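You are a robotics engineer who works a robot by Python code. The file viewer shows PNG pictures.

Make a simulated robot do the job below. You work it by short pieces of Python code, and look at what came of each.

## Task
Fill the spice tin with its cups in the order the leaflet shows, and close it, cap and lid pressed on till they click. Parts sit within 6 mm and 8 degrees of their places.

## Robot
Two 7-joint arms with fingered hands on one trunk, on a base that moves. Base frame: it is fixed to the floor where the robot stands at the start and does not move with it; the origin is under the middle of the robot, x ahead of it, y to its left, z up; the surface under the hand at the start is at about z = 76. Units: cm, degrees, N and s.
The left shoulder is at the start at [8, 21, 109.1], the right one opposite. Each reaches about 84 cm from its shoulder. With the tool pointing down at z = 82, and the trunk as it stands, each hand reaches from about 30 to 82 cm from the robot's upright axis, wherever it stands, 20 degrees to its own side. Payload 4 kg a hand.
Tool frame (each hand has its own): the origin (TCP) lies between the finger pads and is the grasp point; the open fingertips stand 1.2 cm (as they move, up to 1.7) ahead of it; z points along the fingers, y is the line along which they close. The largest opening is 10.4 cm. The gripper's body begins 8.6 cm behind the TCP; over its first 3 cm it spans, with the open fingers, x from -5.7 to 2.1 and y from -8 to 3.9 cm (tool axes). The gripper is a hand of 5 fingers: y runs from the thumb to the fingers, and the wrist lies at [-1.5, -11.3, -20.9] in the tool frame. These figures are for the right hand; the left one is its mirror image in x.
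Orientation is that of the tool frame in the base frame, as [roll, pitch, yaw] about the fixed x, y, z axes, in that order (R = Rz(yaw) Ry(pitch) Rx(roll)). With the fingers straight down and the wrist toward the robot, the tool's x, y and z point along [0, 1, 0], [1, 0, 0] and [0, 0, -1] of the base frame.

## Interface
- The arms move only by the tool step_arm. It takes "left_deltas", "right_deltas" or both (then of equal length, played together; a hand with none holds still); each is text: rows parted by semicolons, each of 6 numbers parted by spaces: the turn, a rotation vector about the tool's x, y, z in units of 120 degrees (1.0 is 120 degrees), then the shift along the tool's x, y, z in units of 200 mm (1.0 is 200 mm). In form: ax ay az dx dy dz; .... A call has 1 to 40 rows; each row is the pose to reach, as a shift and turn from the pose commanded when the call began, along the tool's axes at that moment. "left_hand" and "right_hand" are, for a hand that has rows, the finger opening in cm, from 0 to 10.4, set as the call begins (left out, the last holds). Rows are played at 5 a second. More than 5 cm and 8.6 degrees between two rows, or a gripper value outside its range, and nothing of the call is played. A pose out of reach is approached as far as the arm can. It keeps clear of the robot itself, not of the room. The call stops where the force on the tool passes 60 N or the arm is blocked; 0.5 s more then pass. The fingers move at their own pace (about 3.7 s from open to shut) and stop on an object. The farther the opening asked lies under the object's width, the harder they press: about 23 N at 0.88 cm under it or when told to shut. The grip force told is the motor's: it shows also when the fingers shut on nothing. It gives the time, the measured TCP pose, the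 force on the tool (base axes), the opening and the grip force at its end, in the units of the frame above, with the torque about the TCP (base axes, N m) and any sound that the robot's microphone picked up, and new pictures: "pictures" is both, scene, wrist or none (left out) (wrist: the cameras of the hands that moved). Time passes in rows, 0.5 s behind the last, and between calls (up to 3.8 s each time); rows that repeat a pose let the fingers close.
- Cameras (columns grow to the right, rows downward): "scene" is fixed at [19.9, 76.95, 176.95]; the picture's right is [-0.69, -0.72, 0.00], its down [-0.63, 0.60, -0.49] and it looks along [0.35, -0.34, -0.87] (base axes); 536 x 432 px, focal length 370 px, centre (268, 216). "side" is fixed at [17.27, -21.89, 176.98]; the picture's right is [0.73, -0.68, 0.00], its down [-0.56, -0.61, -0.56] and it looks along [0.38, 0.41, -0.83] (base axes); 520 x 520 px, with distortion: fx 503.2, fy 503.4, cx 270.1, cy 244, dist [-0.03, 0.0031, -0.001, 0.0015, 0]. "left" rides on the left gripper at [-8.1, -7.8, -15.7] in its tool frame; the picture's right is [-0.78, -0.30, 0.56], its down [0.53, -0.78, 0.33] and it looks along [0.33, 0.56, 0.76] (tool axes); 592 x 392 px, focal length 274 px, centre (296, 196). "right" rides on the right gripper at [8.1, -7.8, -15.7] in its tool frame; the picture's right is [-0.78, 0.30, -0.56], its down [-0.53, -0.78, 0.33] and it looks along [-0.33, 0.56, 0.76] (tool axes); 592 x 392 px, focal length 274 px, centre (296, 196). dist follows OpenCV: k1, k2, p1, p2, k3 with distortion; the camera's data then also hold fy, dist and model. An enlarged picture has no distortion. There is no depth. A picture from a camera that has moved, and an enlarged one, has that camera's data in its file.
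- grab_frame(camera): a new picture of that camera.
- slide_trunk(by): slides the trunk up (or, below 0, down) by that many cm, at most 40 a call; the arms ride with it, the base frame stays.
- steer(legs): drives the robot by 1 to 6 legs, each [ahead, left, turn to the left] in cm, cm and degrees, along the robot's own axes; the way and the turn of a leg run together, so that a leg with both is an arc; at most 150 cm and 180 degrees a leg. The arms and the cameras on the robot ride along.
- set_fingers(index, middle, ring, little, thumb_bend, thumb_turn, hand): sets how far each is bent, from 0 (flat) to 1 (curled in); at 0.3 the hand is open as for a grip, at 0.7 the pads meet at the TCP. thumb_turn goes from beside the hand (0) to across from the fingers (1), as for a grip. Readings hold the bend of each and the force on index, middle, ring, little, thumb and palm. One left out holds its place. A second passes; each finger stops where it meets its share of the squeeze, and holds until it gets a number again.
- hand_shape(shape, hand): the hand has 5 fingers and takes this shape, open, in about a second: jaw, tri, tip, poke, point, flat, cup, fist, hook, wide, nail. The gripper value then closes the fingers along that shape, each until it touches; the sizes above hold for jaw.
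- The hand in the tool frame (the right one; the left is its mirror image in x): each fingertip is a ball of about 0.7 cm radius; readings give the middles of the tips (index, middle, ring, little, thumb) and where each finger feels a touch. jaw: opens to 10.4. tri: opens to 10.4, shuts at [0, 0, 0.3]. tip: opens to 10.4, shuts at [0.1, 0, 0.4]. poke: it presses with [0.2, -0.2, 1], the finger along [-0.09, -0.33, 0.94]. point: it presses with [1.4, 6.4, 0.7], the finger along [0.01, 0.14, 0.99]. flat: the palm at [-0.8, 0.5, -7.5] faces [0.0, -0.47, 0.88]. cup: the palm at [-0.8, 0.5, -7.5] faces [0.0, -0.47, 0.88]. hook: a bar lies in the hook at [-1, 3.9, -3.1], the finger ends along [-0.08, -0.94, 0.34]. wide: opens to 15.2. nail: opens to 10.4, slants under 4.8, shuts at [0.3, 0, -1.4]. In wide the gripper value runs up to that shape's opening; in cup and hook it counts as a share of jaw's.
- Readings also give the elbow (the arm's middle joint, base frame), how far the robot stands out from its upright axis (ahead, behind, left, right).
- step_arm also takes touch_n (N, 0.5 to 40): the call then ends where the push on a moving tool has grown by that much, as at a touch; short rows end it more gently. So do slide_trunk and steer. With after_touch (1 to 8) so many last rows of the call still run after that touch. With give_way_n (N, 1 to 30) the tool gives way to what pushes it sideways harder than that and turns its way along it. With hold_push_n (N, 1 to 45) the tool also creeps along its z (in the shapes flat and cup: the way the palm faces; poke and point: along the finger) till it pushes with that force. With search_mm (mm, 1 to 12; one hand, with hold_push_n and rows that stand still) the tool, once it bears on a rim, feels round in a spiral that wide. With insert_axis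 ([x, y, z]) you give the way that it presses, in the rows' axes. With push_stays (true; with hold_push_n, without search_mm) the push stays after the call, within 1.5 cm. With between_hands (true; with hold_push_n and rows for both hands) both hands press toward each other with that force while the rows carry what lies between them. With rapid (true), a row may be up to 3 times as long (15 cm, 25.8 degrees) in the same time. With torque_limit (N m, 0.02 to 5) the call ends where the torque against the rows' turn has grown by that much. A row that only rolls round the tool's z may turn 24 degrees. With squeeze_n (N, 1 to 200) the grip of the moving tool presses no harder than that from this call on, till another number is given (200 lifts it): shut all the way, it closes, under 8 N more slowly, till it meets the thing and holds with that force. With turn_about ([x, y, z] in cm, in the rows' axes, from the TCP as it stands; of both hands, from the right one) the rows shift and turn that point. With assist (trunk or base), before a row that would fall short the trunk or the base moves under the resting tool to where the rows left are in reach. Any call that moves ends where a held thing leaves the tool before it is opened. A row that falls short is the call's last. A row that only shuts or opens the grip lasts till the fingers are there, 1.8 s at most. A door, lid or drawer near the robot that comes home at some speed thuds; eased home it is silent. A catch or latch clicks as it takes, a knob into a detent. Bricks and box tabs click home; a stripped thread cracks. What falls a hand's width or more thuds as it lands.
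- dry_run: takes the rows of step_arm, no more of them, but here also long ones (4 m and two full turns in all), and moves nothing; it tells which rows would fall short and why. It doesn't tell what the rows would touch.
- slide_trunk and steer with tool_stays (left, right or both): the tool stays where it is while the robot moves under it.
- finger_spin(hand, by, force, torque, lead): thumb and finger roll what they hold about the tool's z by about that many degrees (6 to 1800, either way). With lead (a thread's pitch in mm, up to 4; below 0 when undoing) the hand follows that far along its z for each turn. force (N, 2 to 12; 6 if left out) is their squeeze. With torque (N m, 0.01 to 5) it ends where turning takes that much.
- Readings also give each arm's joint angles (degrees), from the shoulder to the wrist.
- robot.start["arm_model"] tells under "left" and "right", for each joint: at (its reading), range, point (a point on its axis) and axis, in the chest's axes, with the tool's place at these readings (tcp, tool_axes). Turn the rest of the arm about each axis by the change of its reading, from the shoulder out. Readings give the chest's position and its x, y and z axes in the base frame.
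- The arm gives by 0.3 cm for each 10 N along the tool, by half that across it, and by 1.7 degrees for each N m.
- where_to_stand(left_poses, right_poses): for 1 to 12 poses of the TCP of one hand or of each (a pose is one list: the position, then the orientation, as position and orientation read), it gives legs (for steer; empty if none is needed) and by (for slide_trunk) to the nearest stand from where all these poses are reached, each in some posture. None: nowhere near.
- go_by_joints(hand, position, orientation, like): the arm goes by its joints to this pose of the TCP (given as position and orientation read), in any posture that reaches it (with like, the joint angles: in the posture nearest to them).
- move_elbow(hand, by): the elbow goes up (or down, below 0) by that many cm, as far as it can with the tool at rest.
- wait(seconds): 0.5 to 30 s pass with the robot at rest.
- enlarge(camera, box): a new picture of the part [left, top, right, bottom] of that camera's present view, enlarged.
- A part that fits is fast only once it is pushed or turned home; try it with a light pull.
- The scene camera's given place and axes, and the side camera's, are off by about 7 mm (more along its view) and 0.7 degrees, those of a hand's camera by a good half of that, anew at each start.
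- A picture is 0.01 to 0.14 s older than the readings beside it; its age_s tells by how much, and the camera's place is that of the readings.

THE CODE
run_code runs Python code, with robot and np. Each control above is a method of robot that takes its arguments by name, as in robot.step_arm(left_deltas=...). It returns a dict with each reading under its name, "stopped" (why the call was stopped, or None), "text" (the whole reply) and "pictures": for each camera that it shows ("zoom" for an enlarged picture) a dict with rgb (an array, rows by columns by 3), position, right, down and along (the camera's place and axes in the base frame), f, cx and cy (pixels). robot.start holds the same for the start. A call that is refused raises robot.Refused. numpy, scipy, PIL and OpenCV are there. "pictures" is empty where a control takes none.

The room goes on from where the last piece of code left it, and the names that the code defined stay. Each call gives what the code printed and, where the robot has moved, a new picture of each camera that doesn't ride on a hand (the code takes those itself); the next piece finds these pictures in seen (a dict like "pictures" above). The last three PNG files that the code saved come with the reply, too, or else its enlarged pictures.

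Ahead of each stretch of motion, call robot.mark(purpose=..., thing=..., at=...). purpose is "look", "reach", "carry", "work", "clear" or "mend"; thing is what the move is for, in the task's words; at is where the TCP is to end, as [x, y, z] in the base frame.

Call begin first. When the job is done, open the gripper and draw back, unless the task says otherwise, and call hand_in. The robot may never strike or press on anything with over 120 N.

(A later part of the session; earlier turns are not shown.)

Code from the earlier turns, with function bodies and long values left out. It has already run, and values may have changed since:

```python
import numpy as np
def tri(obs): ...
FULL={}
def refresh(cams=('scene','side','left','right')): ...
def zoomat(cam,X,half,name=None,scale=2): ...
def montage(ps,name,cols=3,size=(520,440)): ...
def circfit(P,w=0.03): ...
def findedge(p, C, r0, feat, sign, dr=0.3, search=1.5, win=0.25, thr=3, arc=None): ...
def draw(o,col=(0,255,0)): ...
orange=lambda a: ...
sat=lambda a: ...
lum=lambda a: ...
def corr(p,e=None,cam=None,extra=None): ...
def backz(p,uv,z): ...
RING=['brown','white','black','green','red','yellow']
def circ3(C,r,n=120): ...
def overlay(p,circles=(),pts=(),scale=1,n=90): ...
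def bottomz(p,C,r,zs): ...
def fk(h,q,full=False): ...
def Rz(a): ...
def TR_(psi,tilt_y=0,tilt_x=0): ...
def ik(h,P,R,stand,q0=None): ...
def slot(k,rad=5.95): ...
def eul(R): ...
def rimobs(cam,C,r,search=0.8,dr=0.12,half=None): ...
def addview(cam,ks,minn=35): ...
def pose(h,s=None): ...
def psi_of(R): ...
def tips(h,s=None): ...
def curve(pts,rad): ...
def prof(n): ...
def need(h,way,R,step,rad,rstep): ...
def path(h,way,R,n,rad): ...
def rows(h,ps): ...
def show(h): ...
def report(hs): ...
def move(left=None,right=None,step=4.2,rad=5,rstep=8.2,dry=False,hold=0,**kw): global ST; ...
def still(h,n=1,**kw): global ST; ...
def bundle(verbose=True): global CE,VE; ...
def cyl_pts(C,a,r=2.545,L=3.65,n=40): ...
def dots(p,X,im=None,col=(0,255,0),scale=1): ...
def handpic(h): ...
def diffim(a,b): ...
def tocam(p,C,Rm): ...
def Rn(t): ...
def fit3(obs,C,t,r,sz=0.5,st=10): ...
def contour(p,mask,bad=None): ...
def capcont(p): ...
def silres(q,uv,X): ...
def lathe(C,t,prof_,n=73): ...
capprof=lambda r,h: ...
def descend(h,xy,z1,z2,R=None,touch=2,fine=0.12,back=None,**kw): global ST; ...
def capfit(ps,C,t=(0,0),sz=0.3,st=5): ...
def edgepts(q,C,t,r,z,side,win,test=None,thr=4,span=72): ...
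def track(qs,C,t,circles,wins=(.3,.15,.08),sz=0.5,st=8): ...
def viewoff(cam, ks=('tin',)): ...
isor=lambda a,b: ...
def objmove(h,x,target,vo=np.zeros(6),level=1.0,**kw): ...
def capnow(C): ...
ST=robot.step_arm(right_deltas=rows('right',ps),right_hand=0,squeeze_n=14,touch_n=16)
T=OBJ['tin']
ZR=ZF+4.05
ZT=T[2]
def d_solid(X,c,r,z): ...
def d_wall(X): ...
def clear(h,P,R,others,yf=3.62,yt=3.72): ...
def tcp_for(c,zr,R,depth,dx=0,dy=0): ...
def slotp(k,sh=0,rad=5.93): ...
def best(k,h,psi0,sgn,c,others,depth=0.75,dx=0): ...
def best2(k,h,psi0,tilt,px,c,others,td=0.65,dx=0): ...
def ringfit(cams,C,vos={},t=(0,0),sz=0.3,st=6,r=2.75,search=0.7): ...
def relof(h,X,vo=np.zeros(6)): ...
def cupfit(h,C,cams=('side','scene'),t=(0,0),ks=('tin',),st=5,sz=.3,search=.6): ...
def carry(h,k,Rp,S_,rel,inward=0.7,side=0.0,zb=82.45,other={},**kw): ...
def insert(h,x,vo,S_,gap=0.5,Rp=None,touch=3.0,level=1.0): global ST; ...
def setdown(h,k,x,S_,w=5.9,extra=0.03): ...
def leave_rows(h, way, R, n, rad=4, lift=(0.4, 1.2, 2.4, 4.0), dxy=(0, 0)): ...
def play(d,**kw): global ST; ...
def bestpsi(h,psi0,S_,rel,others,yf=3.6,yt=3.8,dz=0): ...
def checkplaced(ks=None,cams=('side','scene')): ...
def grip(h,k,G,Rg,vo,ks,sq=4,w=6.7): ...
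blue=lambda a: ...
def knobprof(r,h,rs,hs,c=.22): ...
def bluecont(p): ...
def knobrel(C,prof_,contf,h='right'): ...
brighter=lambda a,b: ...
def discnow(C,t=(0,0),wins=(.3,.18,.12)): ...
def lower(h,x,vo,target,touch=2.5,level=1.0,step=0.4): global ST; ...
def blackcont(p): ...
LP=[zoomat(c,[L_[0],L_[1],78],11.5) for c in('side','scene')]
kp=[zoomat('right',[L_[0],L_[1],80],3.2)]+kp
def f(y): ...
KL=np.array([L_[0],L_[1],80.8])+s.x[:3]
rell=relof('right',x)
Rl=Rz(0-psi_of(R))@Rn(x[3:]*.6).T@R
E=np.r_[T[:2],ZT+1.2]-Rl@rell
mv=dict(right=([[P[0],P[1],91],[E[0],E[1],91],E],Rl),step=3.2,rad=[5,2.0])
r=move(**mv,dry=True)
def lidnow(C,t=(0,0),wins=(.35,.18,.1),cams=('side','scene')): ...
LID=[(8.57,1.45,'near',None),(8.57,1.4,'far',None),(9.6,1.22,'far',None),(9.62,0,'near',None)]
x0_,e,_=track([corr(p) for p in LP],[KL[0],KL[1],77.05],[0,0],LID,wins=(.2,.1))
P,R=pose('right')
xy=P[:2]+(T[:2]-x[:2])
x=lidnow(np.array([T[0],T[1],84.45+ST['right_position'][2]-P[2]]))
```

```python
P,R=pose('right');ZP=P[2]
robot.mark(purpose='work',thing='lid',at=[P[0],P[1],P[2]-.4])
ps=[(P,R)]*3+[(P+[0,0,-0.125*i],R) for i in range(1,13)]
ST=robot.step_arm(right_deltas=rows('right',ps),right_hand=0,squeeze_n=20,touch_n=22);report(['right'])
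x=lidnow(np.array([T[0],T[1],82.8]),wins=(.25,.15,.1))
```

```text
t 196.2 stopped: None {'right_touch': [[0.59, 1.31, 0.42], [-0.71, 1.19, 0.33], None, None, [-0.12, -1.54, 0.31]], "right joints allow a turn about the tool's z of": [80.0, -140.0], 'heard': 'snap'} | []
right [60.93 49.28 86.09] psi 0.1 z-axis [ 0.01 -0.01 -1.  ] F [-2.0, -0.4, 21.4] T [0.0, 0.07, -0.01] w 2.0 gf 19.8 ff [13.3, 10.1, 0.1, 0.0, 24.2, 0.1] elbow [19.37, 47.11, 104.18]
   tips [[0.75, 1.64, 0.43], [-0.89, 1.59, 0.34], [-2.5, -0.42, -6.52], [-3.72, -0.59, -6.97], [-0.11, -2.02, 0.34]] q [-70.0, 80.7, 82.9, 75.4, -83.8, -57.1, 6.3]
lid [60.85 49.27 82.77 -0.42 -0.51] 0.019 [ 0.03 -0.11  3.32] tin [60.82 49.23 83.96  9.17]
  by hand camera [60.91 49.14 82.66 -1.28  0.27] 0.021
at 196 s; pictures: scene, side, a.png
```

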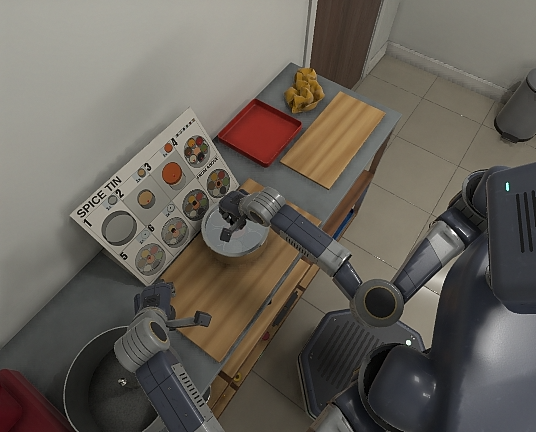

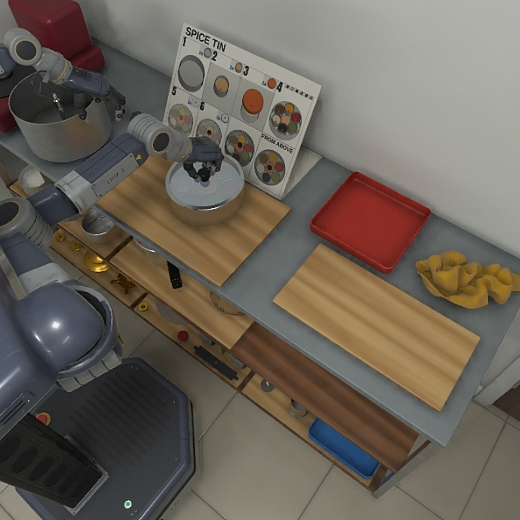

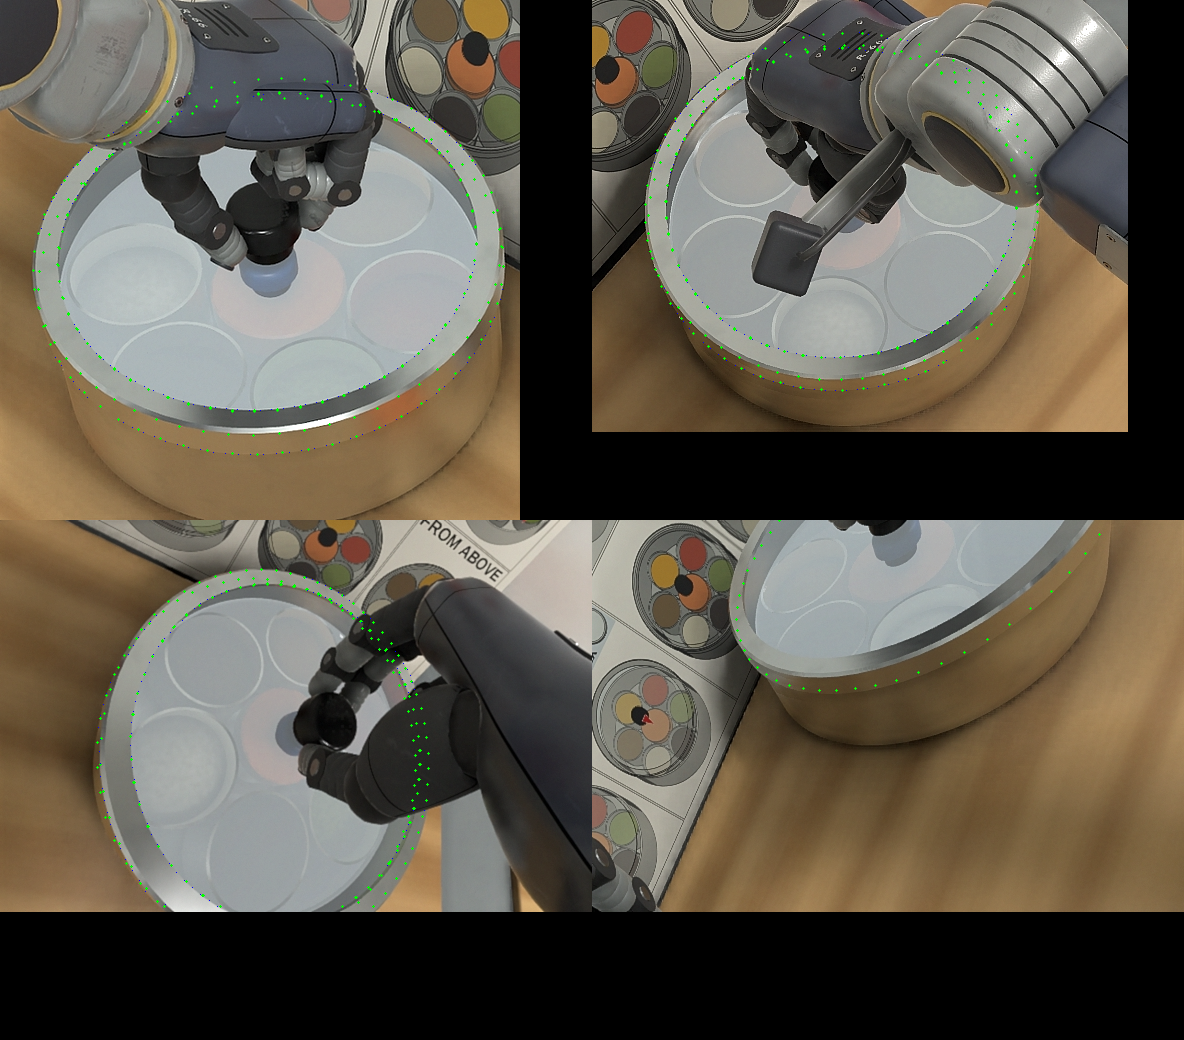

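```python
P,R=pose('right')
move(right=([P+[0,0,1.64]],None),step=0.4,hold=2,right_hand=0,squeeze_n=14)
x=lidnow(np.array([T[0],T[1],82.8]),wins=(.25,.15,.1))
```

```text
t 198.1 stopped: None {'left_mean force': [-0.15, -0.05, -0.09], 'right_mean force': [2.09, -0.51, -4.07], 'right_touch': [[0.67, 1.3, 0.47], [-0.57, 1.3, 0.45], None, None, [0.03, -1.35, 0.28]], "right joints allow a turn about the tool's z of": [80.0, -140.0]} | []
right [60.92 49.23 86.23] psi 0.1 z-axis [-0.   -0.02 -1.  ] F [2.0, -1.0, -4.9] T [0.0, -0.02, -0.02] w 1.95 gf 13.7 ff [7.9, 6.1, 0.0, 0.1, 12.4, 0.0] elbow [19.45, 46.8, 104.05]
   tips [[0.96, 1.59, 0.34], [-0.86, 1.64, 0.25], [-2.5, -0.42, -6.52], [-3.72, -0.59, -6.97], [0.01, -2.02, 0.34]] q [-70.3, 81.1, 82.4, 75.9, -84.1, -58.3, 6.0]
lid [60.83 49.27 82.78 -0.46 -0.52] 0.021 [ 0.12 -0.09  3.45] tin [60.82 49.23 83.96  9.17]
  by hand camera [60.79 49.27 82.88 -0.26  0.38] 0.011
at 198 s; pictures: scene, side, a.png
```

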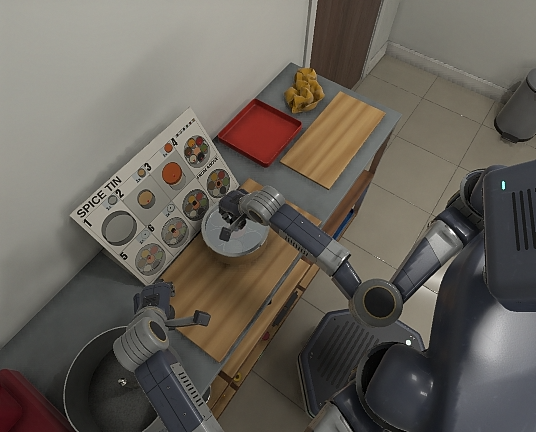

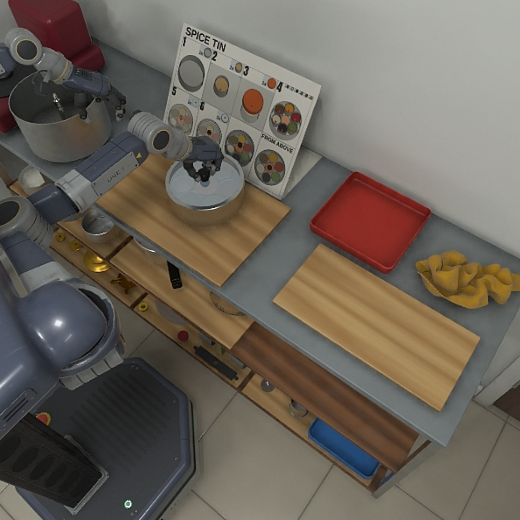

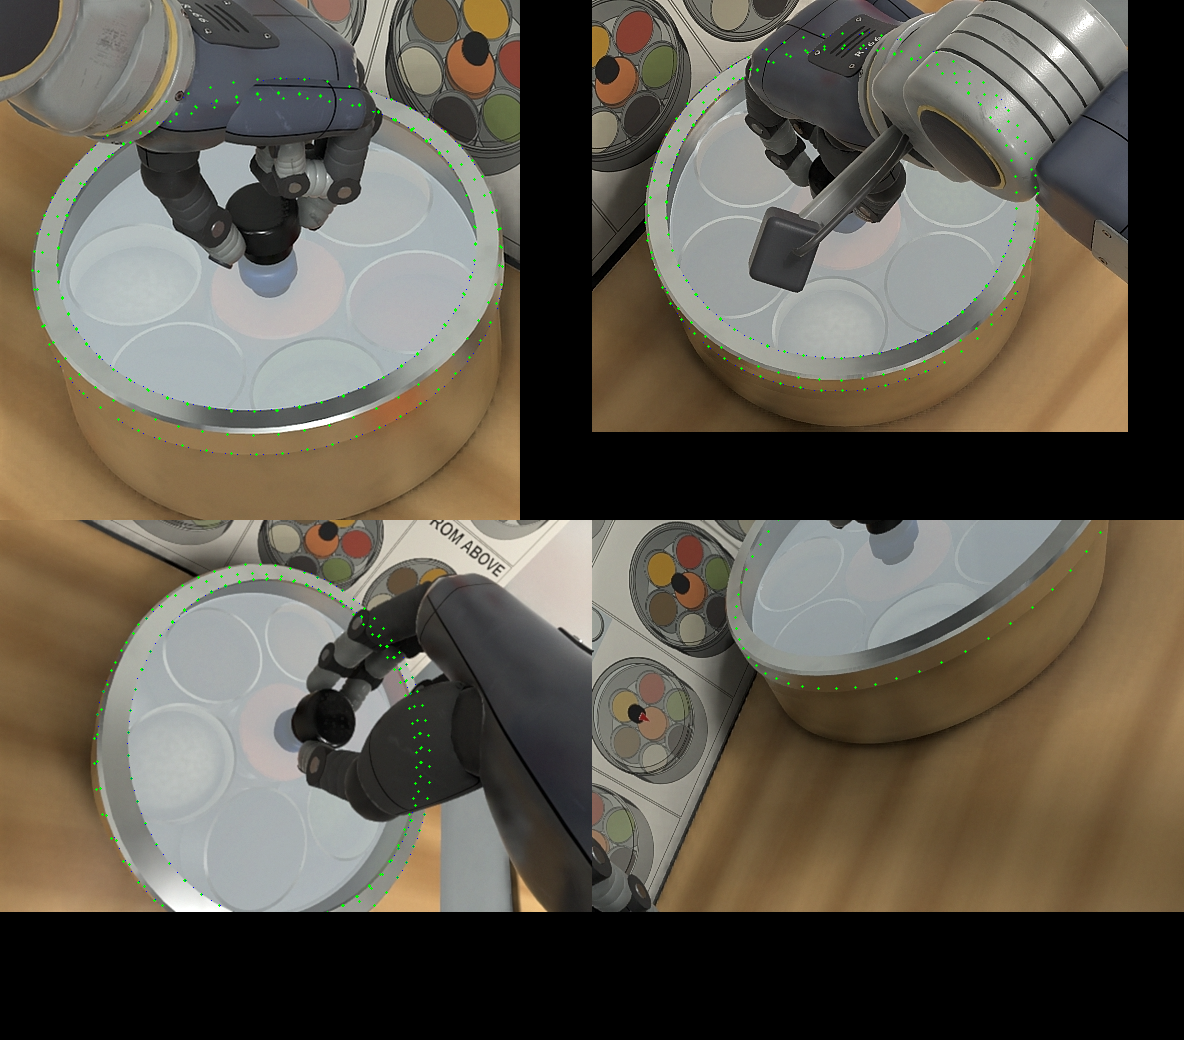

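```python
robot.mark(purpose='clear',thing='lid',at=[54,16,98])
P,R=pose('right')
move(right=([P+[0.05,0,-0.2]],None),right_hand=7.0,hold=2)
assert max(ST['right_finger forces'])<0.8
P,R=pose('right')
play({'right':leave_rows('right',[[P[0]-1,P[1]-2,96],[54,16,98]],TR_(0),15,rad=5,lift=(.6,2.0,4.0))},right_hand=10.4)
refresh()
x=lidnow(np.array([T[0],T[1],82.8]),wins=(.25,.15,.1))
checkplaced()
qs=zoomat('scene',[T[0],T[1],82],11.5);qd=zoomat('side',[T[0],T[1],82],11.5)
cs=[(np.r_[slotp(k,0,5.94),ZR],2.75) for k in RING]+[([T[0],T[1],81.68],2.75)]
montage([overlay(qs,cs,scale=1.5,n=24),overlay(qd,cs,scale=1.5,n=24)],'b.png',cols=2)
A=robot.start['pictures']['scene']['rgb'];B=FULL['scene']['rgb']
montage([A,B,zoomat('scene',[58,66,78],15)],'c.png')
```

```text
t 199.2 stopped: None {'left_mean force': [0.11, 0.06, -0.06], 'right_mean force': [0.19, 0.12, -0.46], "right joints allow a turn about the tool's z of": [80.0, -140.0]} | []
right [61.02 49.35 86.25] psi 0.1 z-axis [ 0.   -0.02 -1.  ] F [-0.3, -0.2, -0.3] T [0.0, -0.01, 0.0] w 5.93 gf 0.0 ff [0.1, 0.1, 0.1, 0.1, 0.0, 0.0] elbow [19.69, 47.04, 104.43]
   tips [[0.91, 3.81, 0.48], [-0.87, 3.76, 0.54], [-2.5, -0.62, -6.21], [-3.64, -0.8, -6.64], [0.1, -3.85, 0.26]] q [-70.0, 81.0, 82.3, 75.5, -84.0, -58.3, 6.1]
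right max step 3.55 0.1
t 203.2 stopped: None {"right joints allow a turn about the tool's z of": [160.0, -70.0]} | []
right [53.84 15.85 97.93] psi 0.3 z-axis [ 0. -0. -1.] F [0.1, 0.2, 0.2] T [0.02, 0.01, -0.01] w 10.3 gf 0.1 ff [0.0, 0.0, 0.0, 0.0, 0.0, 0.1] elbow [32.51, 42.35, 114.37]
   tips [[0.77, 5.44, 0.41], [-0.88, 5.86, 0.42], [-2.46, -0.69, -5.54], [-3.58, -0.75, -6.22], [0.04, -6.01, 0.23]] q [-43.2, 100.9, 73.1, 117.2, -73.5, -84.5, -66.3]
lid [60.79 49.25 82.86 -0.5  -0.01] 0.018 [33.42  7.07 14.98] tin [60.82 49.23 83.96  9.17]
  by hand camera [60.53 49.03 82.79  0.66  1.11] 0.005
brown [('side', array([62.71, 54.95]), 50), ('scene', array([62.71, 54.93]), 80)] err [-0.08  0.1 ]
white [('scene', array([56.92, 53.75]), 51)] err [-0.04  0.01]
black [('scene', array([54.93, 48.19]), 75)] err [-0.05  0.05]
green [('scene', array([58.67, 43.63]), 83)] err [-0.18  0.01]
red [('side', array([64.56, 44.63]), 56), ('scene', array([64.56, 44.61]), 53)] err [-0.13 -0.1 ]
yellow [('side', array([66.83, 50.44]), 69), ('scene', array([66.85, 50.44]), 90)] err [0.18 0.12]
at 203 s; pictures: scene, side, a.png, b.png, c.png
```

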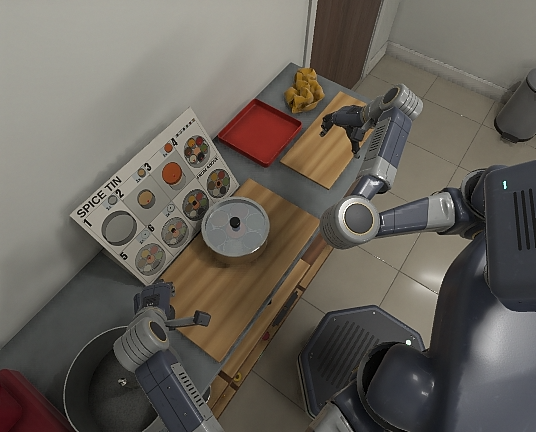

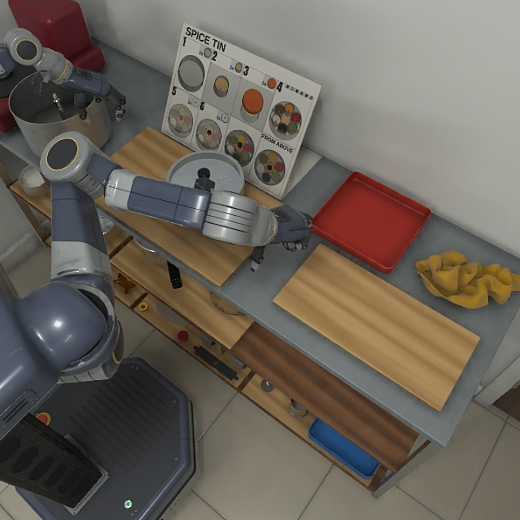

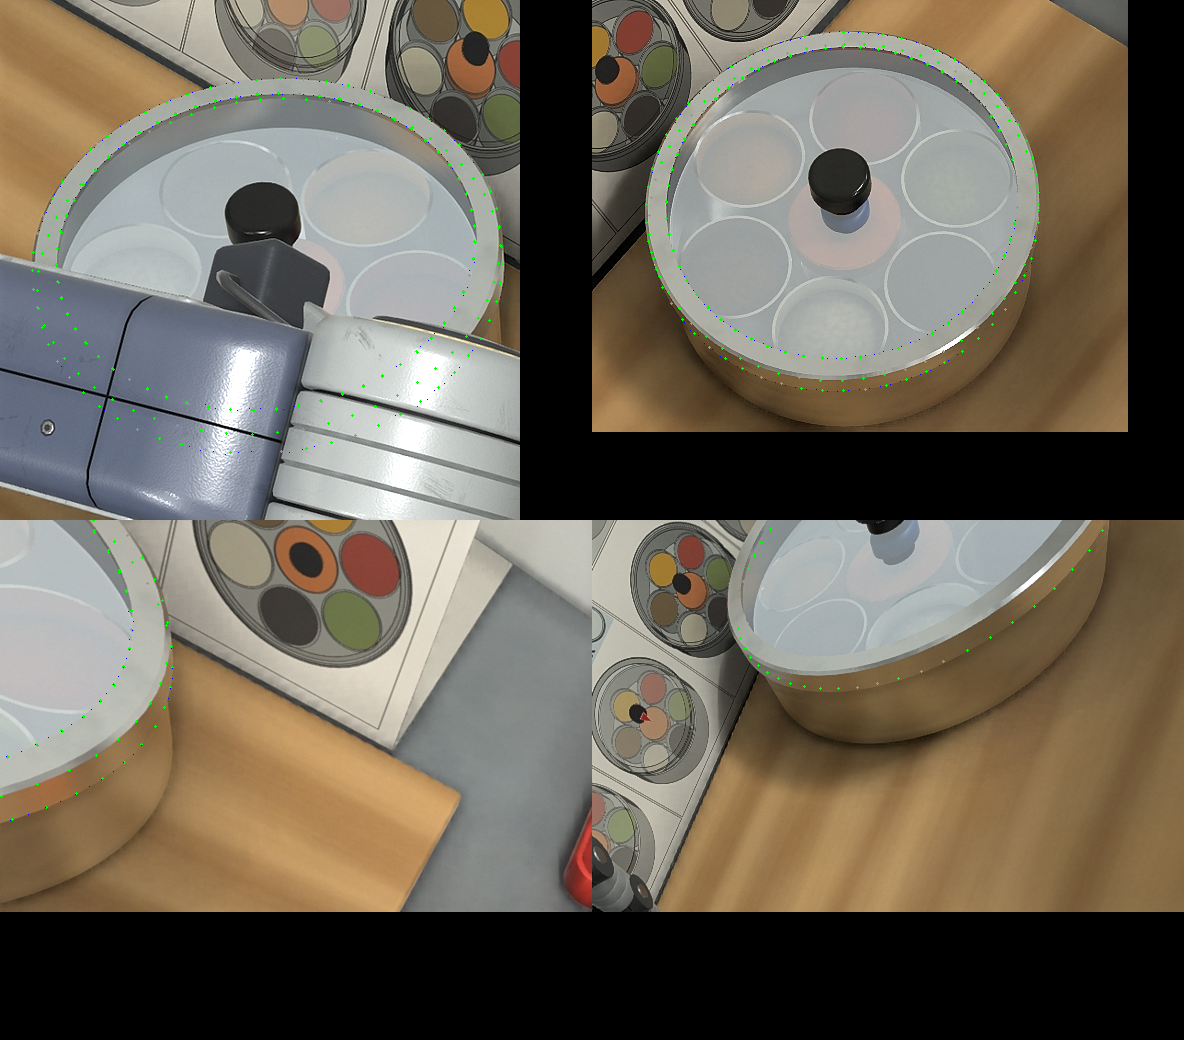

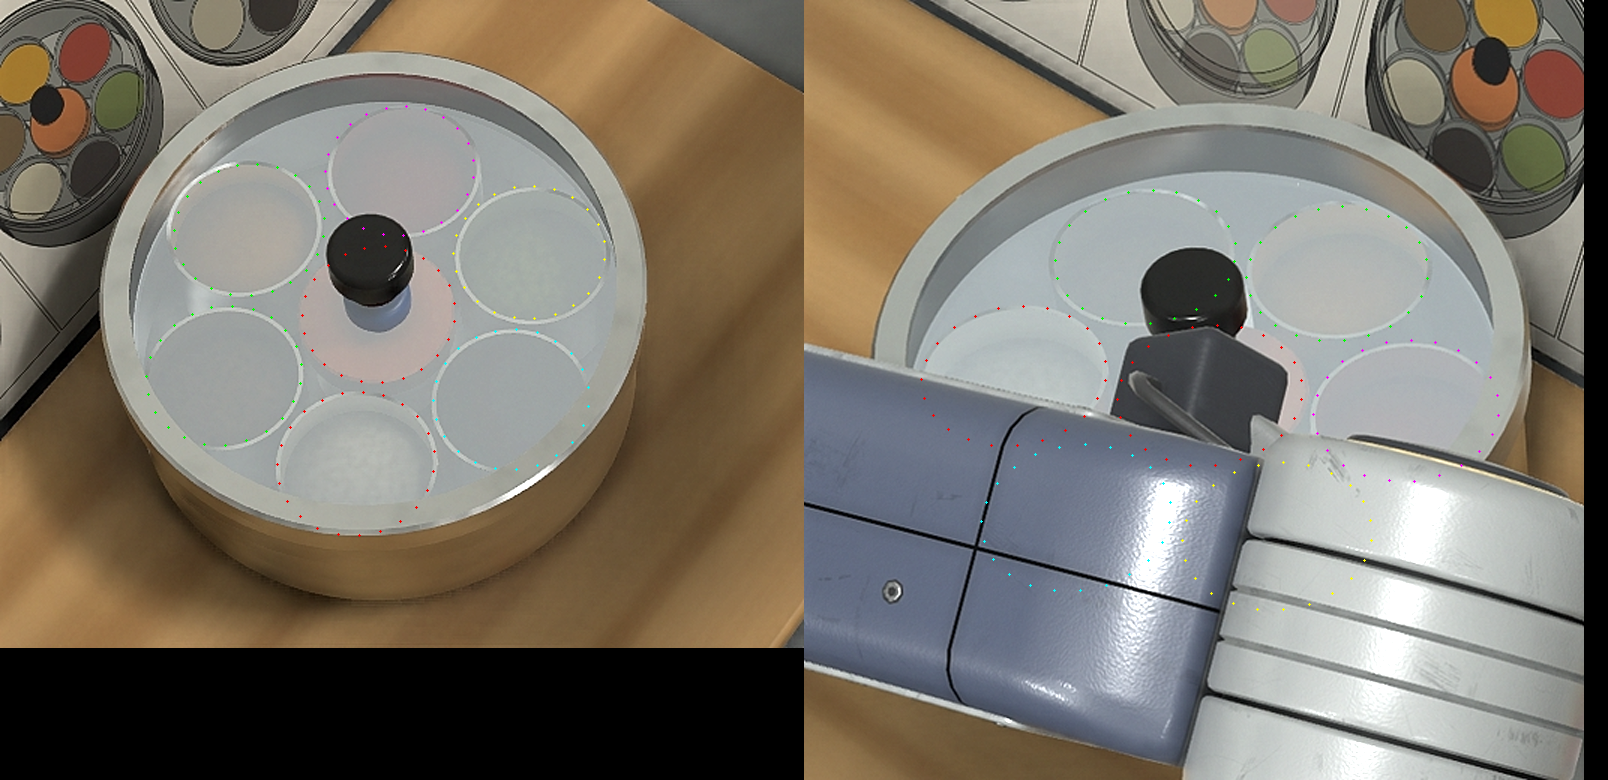

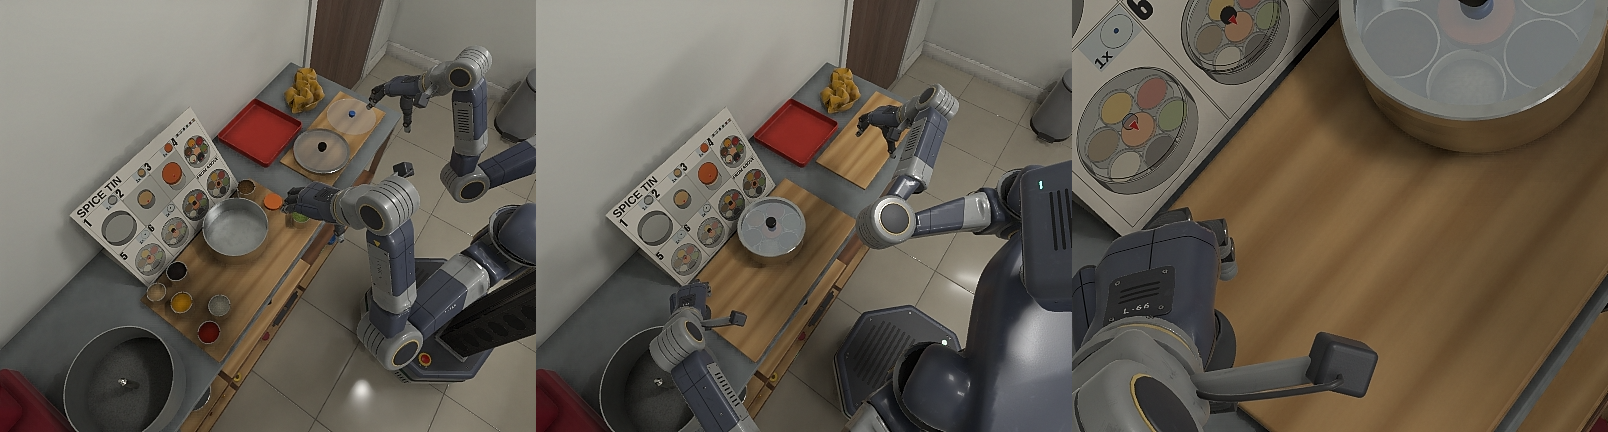

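```python
K0=np.array([T[0],T[1],86.6])
qs3=[corr(zoomat(c,K0-[0,0,.5],3.2)) for c in('side','scene')]
darker=lambda a,b:a[0]<b[0]-25
xk,e,ims=track(qs3,K0,[0,0],[(1.42,-.075,'far',darker)],wins=(.25,.12,.08),st=.01);print('knob on tin',xk,e)
xk0,e,_=track([corr(p) for p in kp[1:]],KL,[0,0],[(1.42,-.075,'far',darker)],wins=(.25,.12,.08),st=.01);print('knob at rest',xk0,'lid bottom now',xk[2]-(xk0[2]-x0_[2]))
montage(ims,'a.png',cols=2)
print(ST['left_finger forces'],ST['right_finger forces'],ST['left_grip_width'],ST['right_grip_width'])
```

```text
knob on tin [60.81 49.24 86.63  0.    0.  ] 0.005845133727105933
knob at rest [64.58  7.42 80.83  0.   -0.  ] lid bottom now 82.82193801628198
[0.1, 0.1, 0.0, 0.0, 0.0, 0.1] [0.0, 0.0, 0.0, 0.0, 0.0, 0.1] 5.91 10.3
at 203 s; pictures: a.png
```

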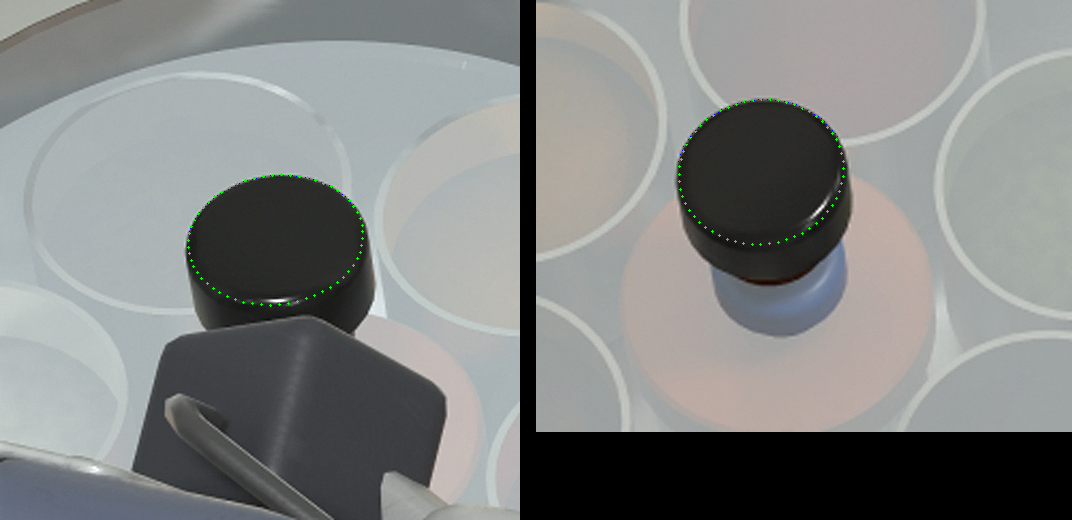

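Request:
hand_in()

```text
Handed in.
```

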